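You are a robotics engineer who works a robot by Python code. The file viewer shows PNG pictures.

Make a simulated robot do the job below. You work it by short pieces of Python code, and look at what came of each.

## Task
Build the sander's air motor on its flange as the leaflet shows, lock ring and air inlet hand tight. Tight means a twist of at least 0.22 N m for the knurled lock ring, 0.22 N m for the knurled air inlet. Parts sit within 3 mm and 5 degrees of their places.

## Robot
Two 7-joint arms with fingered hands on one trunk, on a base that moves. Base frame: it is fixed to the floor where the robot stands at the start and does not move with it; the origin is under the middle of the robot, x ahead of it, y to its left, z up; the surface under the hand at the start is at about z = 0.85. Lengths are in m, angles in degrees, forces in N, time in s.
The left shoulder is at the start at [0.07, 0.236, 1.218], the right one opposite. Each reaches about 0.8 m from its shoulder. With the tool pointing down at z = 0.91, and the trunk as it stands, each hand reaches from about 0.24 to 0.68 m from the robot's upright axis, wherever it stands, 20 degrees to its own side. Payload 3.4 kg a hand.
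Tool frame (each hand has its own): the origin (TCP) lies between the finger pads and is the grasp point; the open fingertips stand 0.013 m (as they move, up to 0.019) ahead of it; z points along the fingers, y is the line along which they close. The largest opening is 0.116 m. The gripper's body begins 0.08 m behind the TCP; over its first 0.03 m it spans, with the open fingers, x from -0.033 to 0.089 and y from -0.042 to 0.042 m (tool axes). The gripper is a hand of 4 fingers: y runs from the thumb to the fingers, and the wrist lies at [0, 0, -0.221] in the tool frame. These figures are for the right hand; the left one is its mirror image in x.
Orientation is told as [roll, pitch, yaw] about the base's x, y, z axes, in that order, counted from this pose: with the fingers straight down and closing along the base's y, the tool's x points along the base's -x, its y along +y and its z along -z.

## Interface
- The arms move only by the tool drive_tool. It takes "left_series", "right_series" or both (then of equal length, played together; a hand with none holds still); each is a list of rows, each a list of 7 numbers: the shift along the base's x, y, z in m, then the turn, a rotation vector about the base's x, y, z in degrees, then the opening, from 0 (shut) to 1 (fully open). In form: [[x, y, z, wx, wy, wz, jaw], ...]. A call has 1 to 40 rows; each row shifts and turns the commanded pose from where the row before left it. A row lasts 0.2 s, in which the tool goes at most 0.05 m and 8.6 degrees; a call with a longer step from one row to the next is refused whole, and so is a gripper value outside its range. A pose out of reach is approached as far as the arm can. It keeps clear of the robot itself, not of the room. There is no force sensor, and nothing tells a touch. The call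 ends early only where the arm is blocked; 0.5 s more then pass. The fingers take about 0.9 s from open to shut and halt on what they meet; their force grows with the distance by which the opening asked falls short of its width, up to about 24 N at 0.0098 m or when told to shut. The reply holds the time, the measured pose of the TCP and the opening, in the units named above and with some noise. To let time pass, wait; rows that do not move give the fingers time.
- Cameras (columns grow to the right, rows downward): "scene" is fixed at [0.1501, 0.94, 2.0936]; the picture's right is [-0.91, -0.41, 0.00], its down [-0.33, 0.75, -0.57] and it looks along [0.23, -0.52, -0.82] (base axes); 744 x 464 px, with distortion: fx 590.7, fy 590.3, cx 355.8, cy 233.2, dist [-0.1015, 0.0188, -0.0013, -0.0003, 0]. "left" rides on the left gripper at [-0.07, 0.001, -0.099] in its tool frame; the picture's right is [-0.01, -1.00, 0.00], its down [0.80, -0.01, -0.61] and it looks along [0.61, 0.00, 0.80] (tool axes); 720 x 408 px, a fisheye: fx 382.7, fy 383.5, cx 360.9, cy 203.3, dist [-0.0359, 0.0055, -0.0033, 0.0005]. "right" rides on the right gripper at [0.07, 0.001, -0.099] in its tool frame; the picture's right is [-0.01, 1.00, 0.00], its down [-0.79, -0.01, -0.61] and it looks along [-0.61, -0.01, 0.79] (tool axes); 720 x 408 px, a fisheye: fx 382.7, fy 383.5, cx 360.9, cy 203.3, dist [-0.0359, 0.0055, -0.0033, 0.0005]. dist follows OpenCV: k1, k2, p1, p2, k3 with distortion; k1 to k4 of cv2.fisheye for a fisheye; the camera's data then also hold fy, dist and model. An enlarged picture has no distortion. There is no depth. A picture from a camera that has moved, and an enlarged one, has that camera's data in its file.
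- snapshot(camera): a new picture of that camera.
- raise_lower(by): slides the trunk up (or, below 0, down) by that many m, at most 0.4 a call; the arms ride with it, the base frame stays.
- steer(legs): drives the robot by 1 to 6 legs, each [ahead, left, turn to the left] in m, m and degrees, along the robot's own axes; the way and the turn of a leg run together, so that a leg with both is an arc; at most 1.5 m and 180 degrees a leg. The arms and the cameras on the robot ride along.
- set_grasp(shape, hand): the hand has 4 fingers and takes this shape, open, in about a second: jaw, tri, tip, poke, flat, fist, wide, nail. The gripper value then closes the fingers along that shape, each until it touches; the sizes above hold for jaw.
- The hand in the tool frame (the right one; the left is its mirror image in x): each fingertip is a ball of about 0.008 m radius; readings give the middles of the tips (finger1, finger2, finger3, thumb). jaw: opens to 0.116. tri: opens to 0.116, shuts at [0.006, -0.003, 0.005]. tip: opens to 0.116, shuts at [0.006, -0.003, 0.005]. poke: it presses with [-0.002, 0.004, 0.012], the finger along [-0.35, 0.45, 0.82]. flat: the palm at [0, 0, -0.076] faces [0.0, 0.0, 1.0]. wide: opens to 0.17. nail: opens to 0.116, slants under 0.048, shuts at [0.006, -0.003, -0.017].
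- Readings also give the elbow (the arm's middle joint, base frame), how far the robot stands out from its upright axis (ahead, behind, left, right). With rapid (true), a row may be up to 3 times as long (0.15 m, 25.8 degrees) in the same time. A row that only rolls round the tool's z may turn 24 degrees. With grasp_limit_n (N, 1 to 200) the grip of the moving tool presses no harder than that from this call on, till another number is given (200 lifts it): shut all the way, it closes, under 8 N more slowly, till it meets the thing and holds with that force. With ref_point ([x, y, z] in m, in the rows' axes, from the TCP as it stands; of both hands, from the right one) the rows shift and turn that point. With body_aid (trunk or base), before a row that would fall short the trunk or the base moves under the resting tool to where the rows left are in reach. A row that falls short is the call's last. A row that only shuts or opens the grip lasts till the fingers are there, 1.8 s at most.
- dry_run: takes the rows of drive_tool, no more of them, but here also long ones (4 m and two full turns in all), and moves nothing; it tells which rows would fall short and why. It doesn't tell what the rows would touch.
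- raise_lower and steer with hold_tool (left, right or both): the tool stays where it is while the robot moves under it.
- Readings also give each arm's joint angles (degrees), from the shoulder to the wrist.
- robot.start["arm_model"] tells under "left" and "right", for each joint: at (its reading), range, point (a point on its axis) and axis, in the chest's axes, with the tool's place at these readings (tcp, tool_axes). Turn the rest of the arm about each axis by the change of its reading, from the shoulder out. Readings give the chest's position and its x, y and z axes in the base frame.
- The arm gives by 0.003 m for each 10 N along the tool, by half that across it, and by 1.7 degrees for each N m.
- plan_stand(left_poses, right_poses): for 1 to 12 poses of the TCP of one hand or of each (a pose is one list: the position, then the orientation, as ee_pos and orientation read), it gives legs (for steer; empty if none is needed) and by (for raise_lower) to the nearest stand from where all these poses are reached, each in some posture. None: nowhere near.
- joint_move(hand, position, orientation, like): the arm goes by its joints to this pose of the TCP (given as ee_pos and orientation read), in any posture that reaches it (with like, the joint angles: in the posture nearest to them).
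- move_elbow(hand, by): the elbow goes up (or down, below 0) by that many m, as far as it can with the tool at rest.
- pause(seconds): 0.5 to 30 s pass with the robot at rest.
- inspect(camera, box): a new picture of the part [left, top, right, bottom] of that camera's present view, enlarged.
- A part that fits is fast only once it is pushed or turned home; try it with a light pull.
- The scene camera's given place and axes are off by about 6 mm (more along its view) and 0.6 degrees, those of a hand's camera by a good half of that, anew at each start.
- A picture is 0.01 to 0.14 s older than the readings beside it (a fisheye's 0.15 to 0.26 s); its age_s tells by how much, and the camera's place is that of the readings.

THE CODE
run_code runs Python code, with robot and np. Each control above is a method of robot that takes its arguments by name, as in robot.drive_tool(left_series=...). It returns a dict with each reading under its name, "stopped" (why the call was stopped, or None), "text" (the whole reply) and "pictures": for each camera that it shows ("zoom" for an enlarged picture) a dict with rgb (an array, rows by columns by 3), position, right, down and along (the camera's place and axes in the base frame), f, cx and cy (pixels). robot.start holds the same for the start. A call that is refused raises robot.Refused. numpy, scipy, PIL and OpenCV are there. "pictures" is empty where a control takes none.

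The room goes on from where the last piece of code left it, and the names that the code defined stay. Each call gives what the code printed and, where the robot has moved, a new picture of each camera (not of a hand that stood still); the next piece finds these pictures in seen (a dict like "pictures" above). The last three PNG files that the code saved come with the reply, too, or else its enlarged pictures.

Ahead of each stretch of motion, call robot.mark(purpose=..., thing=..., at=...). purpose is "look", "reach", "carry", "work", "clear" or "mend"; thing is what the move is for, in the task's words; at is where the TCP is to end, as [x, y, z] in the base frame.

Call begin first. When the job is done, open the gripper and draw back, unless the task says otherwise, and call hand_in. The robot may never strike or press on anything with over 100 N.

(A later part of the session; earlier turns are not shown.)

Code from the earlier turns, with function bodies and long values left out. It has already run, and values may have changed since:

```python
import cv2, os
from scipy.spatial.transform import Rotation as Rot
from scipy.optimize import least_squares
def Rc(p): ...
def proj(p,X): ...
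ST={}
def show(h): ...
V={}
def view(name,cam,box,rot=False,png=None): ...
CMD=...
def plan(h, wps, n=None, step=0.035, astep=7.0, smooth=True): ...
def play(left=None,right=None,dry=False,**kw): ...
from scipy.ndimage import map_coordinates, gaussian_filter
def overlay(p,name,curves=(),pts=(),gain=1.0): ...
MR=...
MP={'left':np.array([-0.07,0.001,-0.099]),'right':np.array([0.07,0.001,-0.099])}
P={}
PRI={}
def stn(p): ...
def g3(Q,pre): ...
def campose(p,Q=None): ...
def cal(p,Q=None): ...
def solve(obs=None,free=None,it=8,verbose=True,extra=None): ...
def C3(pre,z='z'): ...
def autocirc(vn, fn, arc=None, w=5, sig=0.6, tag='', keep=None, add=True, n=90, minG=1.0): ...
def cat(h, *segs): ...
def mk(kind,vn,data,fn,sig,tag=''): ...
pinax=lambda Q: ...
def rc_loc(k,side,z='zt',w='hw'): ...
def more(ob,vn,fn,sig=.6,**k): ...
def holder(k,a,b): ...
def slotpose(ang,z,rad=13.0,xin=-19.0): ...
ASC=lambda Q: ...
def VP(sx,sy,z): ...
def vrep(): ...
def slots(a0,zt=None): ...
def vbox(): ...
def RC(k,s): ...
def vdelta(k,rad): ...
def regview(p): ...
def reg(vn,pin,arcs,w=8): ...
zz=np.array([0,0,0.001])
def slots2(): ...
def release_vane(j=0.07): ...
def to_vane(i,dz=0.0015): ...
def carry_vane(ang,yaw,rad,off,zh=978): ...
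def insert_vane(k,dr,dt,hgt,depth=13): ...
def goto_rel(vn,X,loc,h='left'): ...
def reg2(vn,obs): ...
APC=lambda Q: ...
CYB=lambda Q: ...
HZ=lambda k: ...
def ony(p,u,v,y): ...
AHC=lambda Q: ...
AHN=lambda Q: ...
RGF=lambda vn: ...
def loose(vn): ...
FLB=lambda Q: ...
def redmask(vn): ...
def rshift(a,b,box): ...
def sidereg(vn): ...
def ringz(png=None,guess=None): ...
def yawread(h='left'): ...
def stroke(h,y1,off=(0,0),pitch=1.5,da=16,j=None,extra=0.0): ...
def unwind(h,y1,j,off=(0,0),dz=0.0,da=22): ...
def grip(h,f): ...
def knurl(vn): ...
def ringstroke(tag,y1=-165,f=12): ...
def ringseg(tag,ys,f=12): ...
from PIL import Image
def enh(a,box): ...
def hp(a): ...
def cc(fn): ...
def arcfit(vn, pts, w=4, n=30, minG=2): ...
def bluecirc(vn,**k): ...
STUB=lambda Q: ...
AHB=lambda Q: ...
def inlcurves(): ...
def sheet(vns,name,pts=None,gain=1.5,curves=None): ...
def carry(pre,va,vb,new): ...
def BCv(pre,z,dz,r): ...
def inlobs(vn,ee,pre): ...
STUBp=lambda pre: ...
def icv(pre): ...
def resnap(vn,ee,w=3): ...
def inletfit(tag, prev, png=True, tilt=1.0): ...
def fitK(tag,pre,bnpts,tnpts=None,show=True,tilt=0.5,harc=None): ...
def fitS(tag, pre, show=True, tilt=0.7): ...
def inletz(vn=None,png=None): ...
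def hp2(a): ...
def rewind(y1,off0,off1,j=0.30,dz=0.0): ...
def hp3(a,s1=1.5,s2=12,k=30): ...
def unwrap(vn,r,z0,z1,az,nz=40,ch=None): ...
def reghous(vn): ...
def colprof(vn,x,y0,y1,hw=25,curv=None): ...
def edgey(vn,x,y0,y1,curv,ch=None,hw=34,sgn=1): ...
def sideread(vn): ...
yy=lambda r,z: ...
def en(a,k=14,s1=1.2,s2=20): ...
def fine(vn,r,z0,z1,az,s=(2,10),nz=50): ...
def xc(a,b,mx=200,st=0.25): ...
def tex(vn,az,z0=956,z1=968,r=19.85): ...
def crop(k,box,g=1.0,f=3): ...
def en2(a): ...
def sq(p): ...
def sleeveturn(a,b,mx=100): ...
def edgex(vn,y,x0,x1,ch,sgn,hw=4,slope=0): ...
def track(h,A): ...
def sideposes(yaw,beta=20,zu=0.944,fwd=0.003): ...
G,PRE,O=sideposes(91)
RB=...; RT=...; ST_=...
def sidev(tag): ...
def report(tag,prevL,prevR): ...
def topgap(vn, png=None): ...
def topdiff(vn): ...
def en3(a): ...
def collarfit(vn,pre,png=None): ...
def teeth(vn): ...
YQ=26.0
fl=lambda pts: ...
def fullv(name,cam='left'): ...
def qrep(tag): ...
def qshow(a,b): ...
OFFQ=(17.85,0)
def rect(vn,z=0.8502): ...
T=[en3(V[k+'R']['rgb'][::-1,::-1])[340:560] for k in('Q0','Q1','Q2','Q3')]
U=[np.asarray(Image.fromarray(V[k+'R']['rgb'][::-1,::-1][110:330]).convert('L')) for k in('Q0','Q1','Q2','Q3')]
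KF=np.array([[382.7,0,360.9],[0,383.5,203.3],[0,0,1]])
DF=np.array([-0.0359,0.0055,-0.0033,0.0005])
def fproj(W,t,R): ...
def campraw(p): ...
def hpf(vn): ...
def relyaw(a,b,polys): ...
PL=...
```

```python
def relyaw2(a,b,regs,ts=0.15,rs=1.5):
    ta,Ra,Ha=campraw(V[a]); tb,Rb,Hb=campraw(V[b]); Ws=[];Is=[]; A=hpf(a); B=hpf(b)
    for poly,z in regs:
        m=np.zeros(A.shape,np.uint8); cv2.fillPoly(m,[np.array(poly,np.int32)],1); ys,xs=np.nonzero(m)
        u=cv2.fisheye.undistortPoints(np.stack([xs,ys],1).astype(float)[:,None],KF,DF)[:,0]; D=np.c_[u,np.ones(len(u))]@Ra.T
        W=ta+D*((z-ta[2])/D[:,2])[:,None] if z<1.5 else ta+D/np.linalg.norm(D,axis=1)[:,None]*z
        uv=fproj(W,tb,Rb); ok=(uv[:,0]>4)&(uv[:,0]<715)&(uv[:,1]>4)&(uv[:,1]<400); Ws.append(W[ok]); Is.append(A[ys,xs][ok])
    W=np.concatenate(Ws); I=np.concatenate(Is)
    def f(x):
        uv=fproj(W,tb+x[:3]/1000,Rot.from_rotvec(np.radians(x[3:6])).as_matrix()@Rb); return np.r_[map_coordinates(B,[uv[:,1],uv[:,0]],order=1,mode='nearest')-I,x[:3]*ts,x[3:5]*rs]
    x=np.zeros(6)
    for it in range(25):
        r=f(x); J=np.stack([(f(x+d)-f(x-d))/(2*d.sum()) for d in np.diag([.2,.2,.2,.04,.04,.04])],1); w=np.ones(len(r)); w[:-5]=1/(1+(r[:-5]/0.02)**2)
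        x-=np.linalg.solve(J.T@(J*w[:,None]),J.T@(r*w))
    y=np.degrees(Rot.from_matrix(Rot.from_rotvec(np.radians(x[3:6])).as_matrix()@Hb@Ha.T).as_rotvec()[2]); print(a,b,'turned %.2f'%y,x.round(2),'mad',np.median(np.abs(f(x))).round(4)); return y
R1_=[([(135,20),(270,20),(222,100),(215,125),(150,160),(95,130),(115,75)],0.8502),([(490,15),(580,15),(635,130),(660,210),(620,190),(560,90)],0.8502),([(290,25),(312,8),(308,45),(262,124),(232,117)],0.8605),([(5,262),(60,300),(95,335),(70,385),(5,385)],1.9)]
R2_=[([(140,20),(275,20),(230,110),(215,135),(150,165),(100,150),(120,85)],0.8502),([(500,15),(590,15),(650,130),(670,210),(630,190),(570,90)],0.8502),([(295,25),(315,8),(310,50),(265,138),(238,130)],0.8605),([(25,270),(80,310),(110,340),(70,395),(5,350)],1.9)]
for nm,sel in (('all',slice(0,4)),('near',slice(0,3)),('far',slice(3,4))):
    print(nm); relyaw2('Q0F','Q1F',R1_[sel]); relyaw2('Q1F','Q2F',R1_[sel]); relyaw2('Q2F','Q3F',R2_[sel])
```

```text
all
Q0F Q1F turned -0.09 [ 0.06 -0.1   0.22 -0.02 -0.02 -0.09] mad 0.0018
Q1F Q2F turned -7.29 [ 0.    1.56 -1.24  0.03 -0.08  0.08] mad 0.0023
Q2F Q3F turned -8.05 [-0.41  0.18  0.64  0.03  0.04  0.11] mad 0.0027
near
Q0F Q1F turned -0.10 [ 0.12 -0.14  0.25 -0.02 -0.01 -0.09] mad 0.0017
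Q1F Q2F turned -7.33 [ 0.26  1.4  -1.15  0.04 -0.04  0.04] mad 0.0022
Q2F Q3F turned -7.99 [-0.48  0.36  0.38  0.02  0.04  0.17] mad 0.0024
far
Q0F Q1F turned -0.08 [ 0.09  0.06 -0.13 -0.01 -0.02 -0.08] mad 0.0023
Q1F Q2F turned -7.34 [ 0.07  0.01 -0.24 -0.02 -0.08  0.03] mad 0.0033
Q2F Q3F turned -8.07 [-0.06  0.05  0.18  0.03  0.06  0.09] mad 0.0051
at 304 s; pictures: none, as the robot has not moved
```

```python
pl=CMD['left']['p'].copy(); pr_=CMD['right']['p'].copy()
AL=cat('left',([(None,None,0.5)],dict(n=2)),([(pl+70*zz,None,0.6),([0.49,0.33,1.08],45,1.0)],{}))
AR=cat('right',([(None,None,0)],dict(n=1)),([(None,None,0.9)],dict(n=3)),([(PRE+[0,0.004,0],None,0.95),([0.452,0.0,1.01],[0,-30,91],1.0)],dict(astep=8,step=0.03)))
print(len(AL),len(AR)); print(AL.round(3)); print(AR.round(3))
r=play(AL,AR,dry=True)
if 'every row' in r['text']:
    robot.mark(purpose='clear',thing='air inlet and housing',at=[0.49,0.33,1.08])
    r=play(AL,AR)
```

```text
10 12
[[ 0.462  0.16   0.988  0.     0.    10.     0.25 ]
 [ 0.462  0.16   0.988  0.     0.    10.     0.5  ]
 [ 0.462  0.16   1.006  0.     0.    10.     0.526]
 [ 0.463  0.163  1.039  0.     0.    10.502  0.579]
 [ 0.466  0.186  1.06   0.     0.    15.335  0.66 ]
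 [ 0.472  0.218  1.065  0.     0.    21.992  0.737]
 [ 0.477  0.251  1.069  0.     0.    28.661  0.813]
 [ 0.482  0.283  1.074  0.     0.    35.33   0.889]
 [ 0.488  0.315  1.078  0.     0.    41.999  0.966]
 [ 0.49   0.33   1.08   0.     0.    45.     1.   ]]
[[  0.443   0.156   0.929   0.    -70.     91.      0.   ]
 [  0.443   0.156   0.929   0.    -70.     91.      0.248]
 [  0.443   0.156   0.929   0.    -70.     91.      0.698]
 [  0.443   0.156   0.929   0.    -70.     91.      0.9  ]
 [  0.443   0.141   0.934   0.    -70.     91.      0.912]
 [  0.444   0.113   0.944   0.    -69.579  91.      0.934]
 [  0.446   0.086   0.956   0.    -65.157  91.      0.953]
 [  0.447   0.063   0.969   0.    -57.358  91.      0.966]
 [  0.449   0.045   0.981   0.    -49.428  91.      0.976]
 [  0.45    0.027   0.993   0.    -41.498  91.      0.986]
 [  0.451   0.008   1.005   0.    -33.568  91.      0.996]
 [  0.452   0.      1.01    0.    -30.     91.      1.   ]]
every row is in reach
left [0.4897, 0.3307, 1.0779] [0.4, -0.4, 45.1] gap 0.1151 q [87.4, 67.2, -71.0, 128.9, -80.6, 103.9, 17.7] t 310.8
   tips [[-0.0188, 0.0666, 0.0037], [0.0184, 0.0671, 0.0043], [0.0184, -0.0666, 0.004], [-0.0173, -0.0664, 0.0035]] chest [0.1293, 0.0998, 1.2209]
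   cmd [0.49 0.33 1.08] [ 0.  0. 45.] err mm [-0.3  0.7 -2.1]
right [0.4507, 0.0004, 1.01] [0.2, -30.1, 91.0] gap 0.1149 q [67.3, 69.1, -71.2, 139.1, 95.0, -66.6, -114.7] t 310.8
   tips [[0.018, 0.0669, 0.0054], [-0.019, 0.0657, 0.003], [-0.0181, -0.0656, 0.004], [0.0181, -0.0656, 0.0047]] chest [0.1293, 0.0998, 1.2209]
   cmd [0.452 0.    1.01 ] [  0. -30.  91.] err mm [-1.3  0.4  0. ]
["left joints allow a turn about the tool's z of: [190.0, -150.0]", "right joints allow a turn about the tool's z of: [280.0, -50.0]"]
at 311 s; pictures: scene, right, left
```

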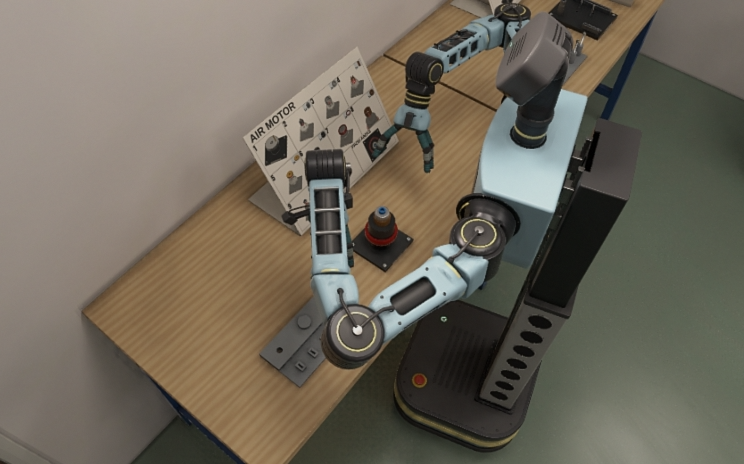

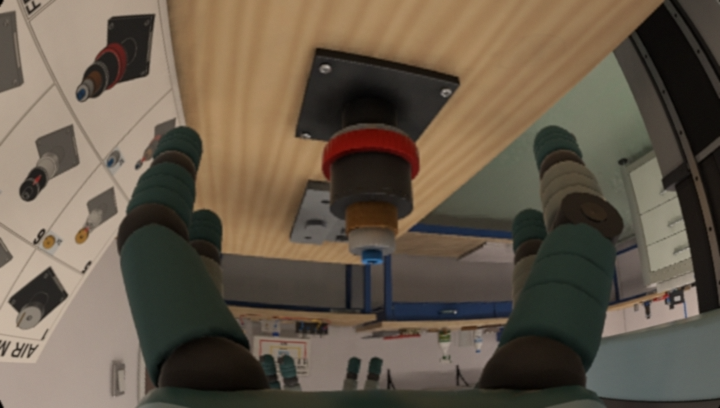

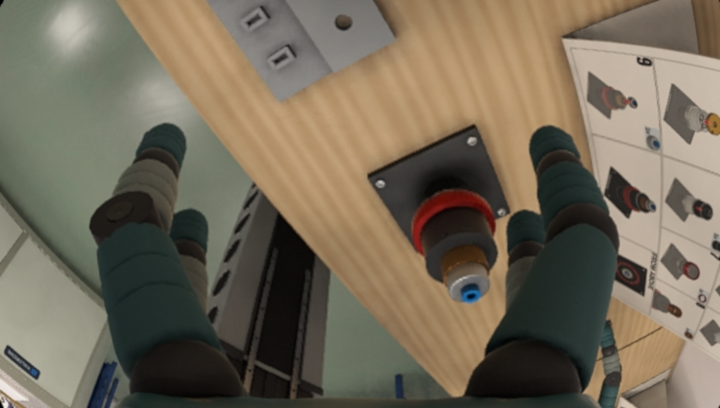

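```python
vn='F1'; view(vn,'right',[290,108,452,272]); loose(vn); s=stn(V[vn]); PRI[s+'.tz']=(0,2.0)
INT=lambda Q:(AHN(Q)[0]+[0,0,Q['ai.hc']-0.4],Q['ai.r']); INB=lambda Q:(AHN(Q)[0]+[0,0,0.7],Q['ai.rb']); INU=lambda Q:(AHN(Q)[0]+[0,0,13.9],Q['ai.rb'])
for w in(12,4):
    E=np.r_[autocirc(vn,AHC,arc=(130,215),w=w,add=False,minG=8),autocirc(vn,AHC,arc=(325,410),w=w,add=False,minG=8)]
    E2=autocirc(vn,FLB,arc=(225,315),w=w,add=False,minG=8)
    solve([mk('circ',vn,E,AHC,1.0),mk('circ',vn,E2,FLB,1.5)],free=[s+'.t'],verbose=w==4)
overlay(cal(vn),'c1.png',[cc(AHC),cc(RT),cc(RB),cc(ST_),cc(INB),cc(INU),cc(INT),cc(FLB)],gain=1.2)
a=np.array(Image.open('c1.png')); Image.fromarray(np.concatenate([a[::-1,::-1],V[vn]['rgb'][::-1,::-1]],1)).save('c1.png')
# the knurl's phase on the ring: just after tightening, before the right hand's hold, and now
def ringphase(vn):
    q=cal(vn); c=C3('fl')(P); azs=np.arange(240,300,0.1); zs=np.linspace(907,914,20); a=np.radians(azs)
    X=np.stack([np.tile(c[0]+39.7*np.cos(a),(20,1)),np.tile(c[1]+39.7*np.sin(a),(20,1)),np.repeat(zs[:,None],len(a),1)],-1).reshape(-1,3)/1000
    uv=proj(q,X); v=map_coordinates(V[vn]['rgb'][...,0].astype(float),[uv[:,1],uv[:,0]],order=1).reshape(20,-1).mean(0); v=gaussian_filter(v,3)-gaussian_filter(v,40)
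    out=[]
    for n in(48,50,52,54,56):
        zc=(v*np.exp(-1j*n*(a-np.radians(270)))).mean(); out.append((round(abs(zc),2),n,round(float((-np.angle(-zc)/n)*180/np.pi),2)))
    print(vn,max(out),[o for o in out if o[1]==48]); return v
view('F2','right',[318,118,424,188]); loose('F2'); print(stn(V['F2'])==s)
for k in ['side8','R2','Q0w','F2'] if 'side8' in V else ['R2','Q0w','F2']: ringphase(k)
print([k for k in V if k.startswith('side')])
view('F3','left',[395,175,515,315],png='c2.png',rot=True); view('F4','scene',[235,140,475,400],png='c3.png')
```

```text
rms/sig 1.10 bad: []
True
side8 (np.float64(2.01), 52, -0.79) [(np.float64(0.77), 48, -0.09)]
R2 (np.float64(1.82), 48, 1.41) [(np.float64(1.82), 48, 1.41)]
Q0w (np.float64(2.04), 50, -0.46) [(np.float64(2.03), 48, -0.38)]
F2 (np.float64(2.2), 48, 0.54) [(np.float64(2.2), 48, 0.54)]
['side1', 'side2', 'side3', 'side4', 'side5', 'side6', 'side7', 'side8', 'side9']
at 311 s; pictures: c1.png, c2.png, c3.png
```

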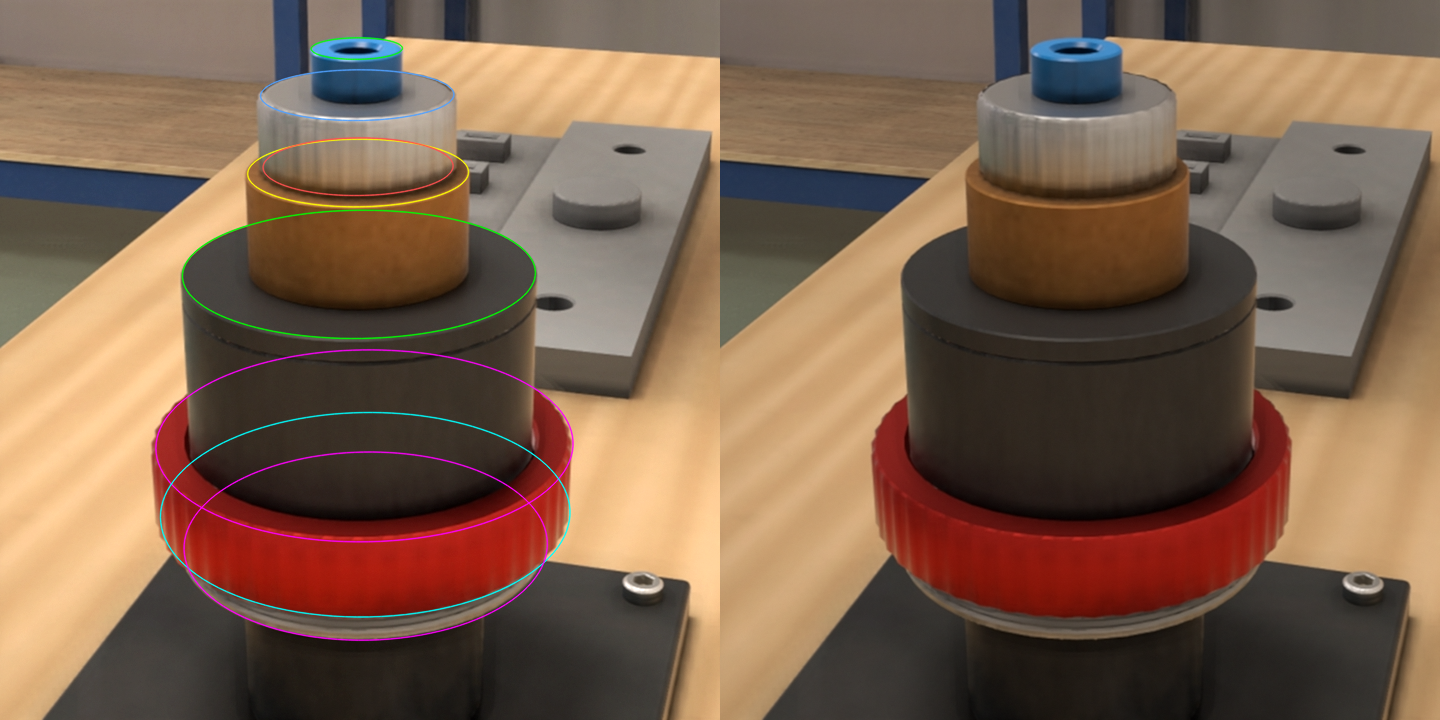

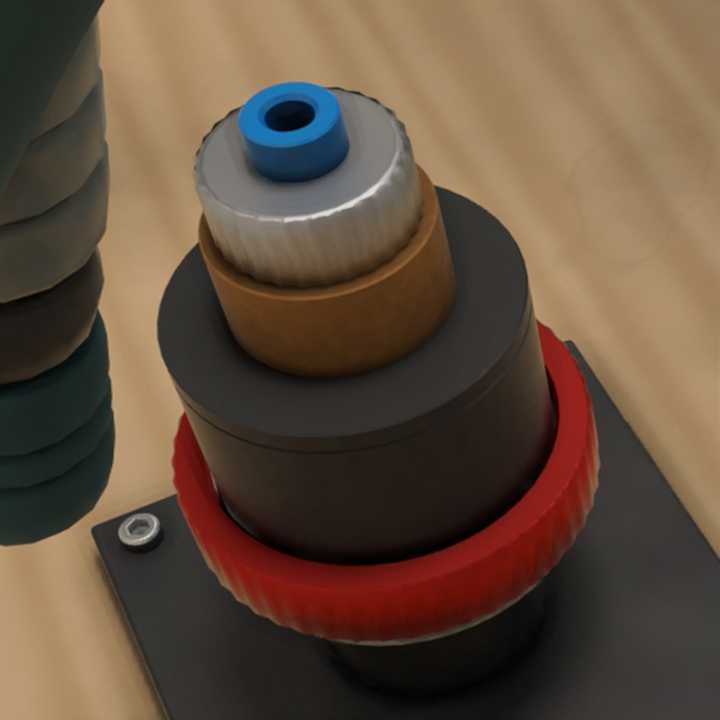

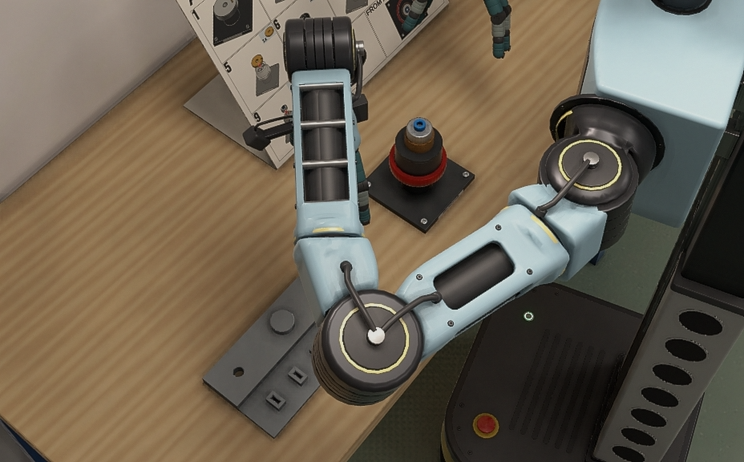

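```python
def ringphase2(vn):
    q=cal(vn); c=C3('fl')(P).copy(); a=V[vn]['rgb'].astype(float); red=(a[...,0]-a[...,1])/(a[...,0]+a[...,1]+10)
    t=q['position']*1000; u=(t[:2]-c[:2]); d=np.linalg.norm(u); u/=d; w=np.array([-u[1],u[0]])
    # ring's lateral place from its two outlines at mid height
    ss=np.arange(34,46,0.05); ed=[]
    for sg in(1,-1):
        pr=np.mean([map_coordinates(red,proj(q,np.c_[c[:2]+u*40**2/d+sg*ss[:,None]*w,np.full(len(ss),z)]/1000).T[::-1],order=1,cval=np.nan) for z in(908,910,912,914)],0)
        g=-np.gradient(gaussian_filter(np.nan_to_num(pr),3)); ed.append(ss[np.argmax(g)])
    off=(ed[0]-ed[1])/2; c[:2]+=off*w
    azs=np.arange(250,290,0.1); zs=np.linspace(907,914,20); an=np.radians(azs)
    X=np.stack([np.tile(c[0]+39.6*np.cos(an),(20,1)),np.tile(c[1]+39.6*np.sin(an),(20,1)),np.repeat(zs[:,None],len(an),1)],-1).reshape(-1,3)/1000
    uv=proj(q,X); v=map_coordinates(a[...,0],[uv[:,1],uv[:,0]],order=1).reshape(20,-1).mean(0); v=(gaussian_filter(v,3)-gaussian_filter(v,40))*np.hanning(len(v))
    zc=(v*np.exp(-1j*50*(an-np.radians(270)))).mean(); print(vn,'edges',np.round(ed,2),'groove at %.2f deg'%(-np.angle(-zc)/50*180/np.pi),'amp %.2f'%abs(zc))
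for k in ['sl6R','R2','T2w','Q0w','F1','F2']:
    try:
        loose(k); ringphase2(k)
    except Exception as ex: print(k,ex)
```

```text
sl6R edges [45.6  34.15] groove at -0.78 deg amp 0.93
R2 edges [35.8 36.3] groove at 1.79 deg amp 0.86
T2w edges [35.15 37.65] groove at 1.58 deg amp 0.97
Q0w edges [36.5  38.85] groove at 1.25 deg amp 0.79
F1 edges [39.   40.15] groove at 1.23 deg amp 0.59
F2 edges [39.05 40.3 ] groove at 1.33 deg amp 1.09
at 311 s; pictures: none, as the robot has not moved
```

```python
def toothphase(vn,half=50,w=9):
    loose(vn); q=cal(vn); c=C3('fl')(P); t=q['position']*1000; a0=np.degrees(np.arctan2(t[1]-c[1],t[0]-c[0]))
    a=V[vn]['rgb'].astype(float); img=gaussian_filter(a[...,0]-a[...,2],0.8)
    an=np.radians(np.arange(a0-half,a0+half,0.25)); rr=np.arange(36.5,43.5,0.03); z=903.9
    U=np.stack([map_coordinates(img,proj(q,np.c_[c[0]+rr*np.cos(x),c[1]+rr*np.sin(x),np.full(len(rr),z)]/1000).T[::-1],order=1,cval=np.nan) for x in an])
    U2=np.stack([map_coordinates(gaussian_filter(a[...,0],0.8),proj(q,np.c_[c[0]+rr*np.cos(x),c[1]+rr*np.sin(x),np.full(len(rr),z)]/1000).T[::-1],order=1,cval=np.nan) for x in an[:0]]) if False else None
    ok=~np.isnan(U).any(1); U=U[ok]; an=an[ok]; g=-np.gradient(gaussian_filter(U,(0,4)),axis=1); r=rr[np.argmax(g,1)]
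    M=np.c_[np.ones(len(an)),np.cos(an),np.sin(an)]; keep=np.ones(len(an),bool)
    for it in range(5):
        k=np.linalg.lstsq(M[keep],r[keep],rcond=None)[0]; res=r-M@k; keep=np.abs(res)<max(0.45,2*np.median(np.abs(res)))
    # lateral offset of the ring in this view, from the curve's own symmetry
    lat=k[1]*-np.sin(np.radians(a0))+k[2]*np.cos(np.radians(a0)); X=np.c_[r*np.cos(an),r*np.sin(an)]-lat*np.array([-np.sin(np.radians(a0)),np.cos(np.radians(a0))]); an2=np.arctan2(X[:,1],X[:,0])
    out=[(abs((res*np.exp(-1j*n*an2))[keep].mean()),n,(-np.degrees(np.angle((res*np.exp(-1j*n*an2))[keep].mean()))/n)%(360/n)) for n in range(46,55)]
    b=max(out); print(vn,'az %.0f lat %.2f kept %.2f best n %d amp %.2f'%(a0,lat,keep.mean(),b[1],b[0]),' '.join('n%d: %.2f'%(o[1],o[2]) for o in out if o[1] in(48,50,52)))
view('F5','left',[405,180,505,250])
for k in ['t1','t2','sl6R','sl8R','I6L','J2L','K1b','K2b','K6b','F5','F3']:
    try: toothphase(k,half=40)
    except Exception as ex: print(k,ex)
```

```text
t1 az 40 lat 0.41 kept 0.97 best n 48 amp 0.09 n48: 4.53 n50: 5.94 n52: 0.38
t2 az 28 lat 0.11 kept 0.97 best n 47 amp 0.09 n48: 4.97 n50: 5.93 n52: 3.56
sl6R az -103 lat -0.49 kept 0.71 best n 48 amp 0.08 n48: 5.59 n50: 1.07 n52: 3.68
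sl8R az -102 lat -0.66 kept 0.75 best n 48 amp 0.07 n48: 5.79 n50: 1.14 n52: 3.87
I6L az 159 lat -0.83 kept 0.97 best n 53 amp 0.14 n48: 3.39 n50: 3.66 n52: 3.84
J2L az 161 lat 0.34 kept 0.65 best n 54 amp 0.10 n48: 4.18 n50: 3.61 n52: 3.11
K1b az 160 lat 0.64 kept 0.72 best n 53 amp 0.09 n48: 4.94 n50: 4.36 n52: 3.35
K2b az -19 lat 0.28 kept 0.65 best n 51 amp 0.07 n48: 4.42 n50: 3.39 n52: 2.41
K6b az -166 lat -1.98 kept 0.87 best n 46 amp 0.13 n48: 6.33 n50: 4.66 n52: 4.72
F5 az 66 lat -0.51 kept 0.98 best n 49 amp 0.07 n48: 5.38 n50: 0.62 n52: 3.15
F3 az 66 lat -0.58 kept 0.90 best n 49 amp 0.07 n48: 5.39 n50: 0.73 n52: 3.72
at 311 s; pictures: 642_zoom.png
```

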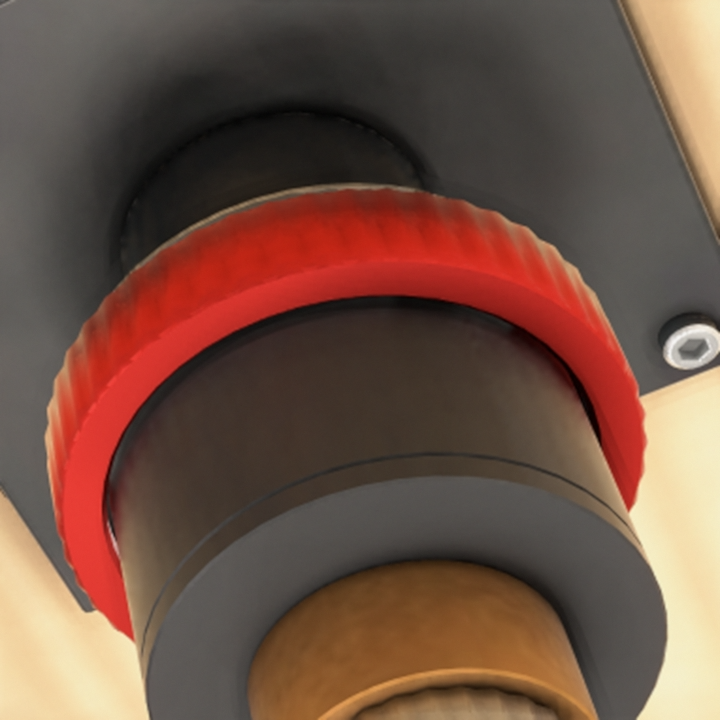

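Request:
hand_in()

```text
Handed in.
```

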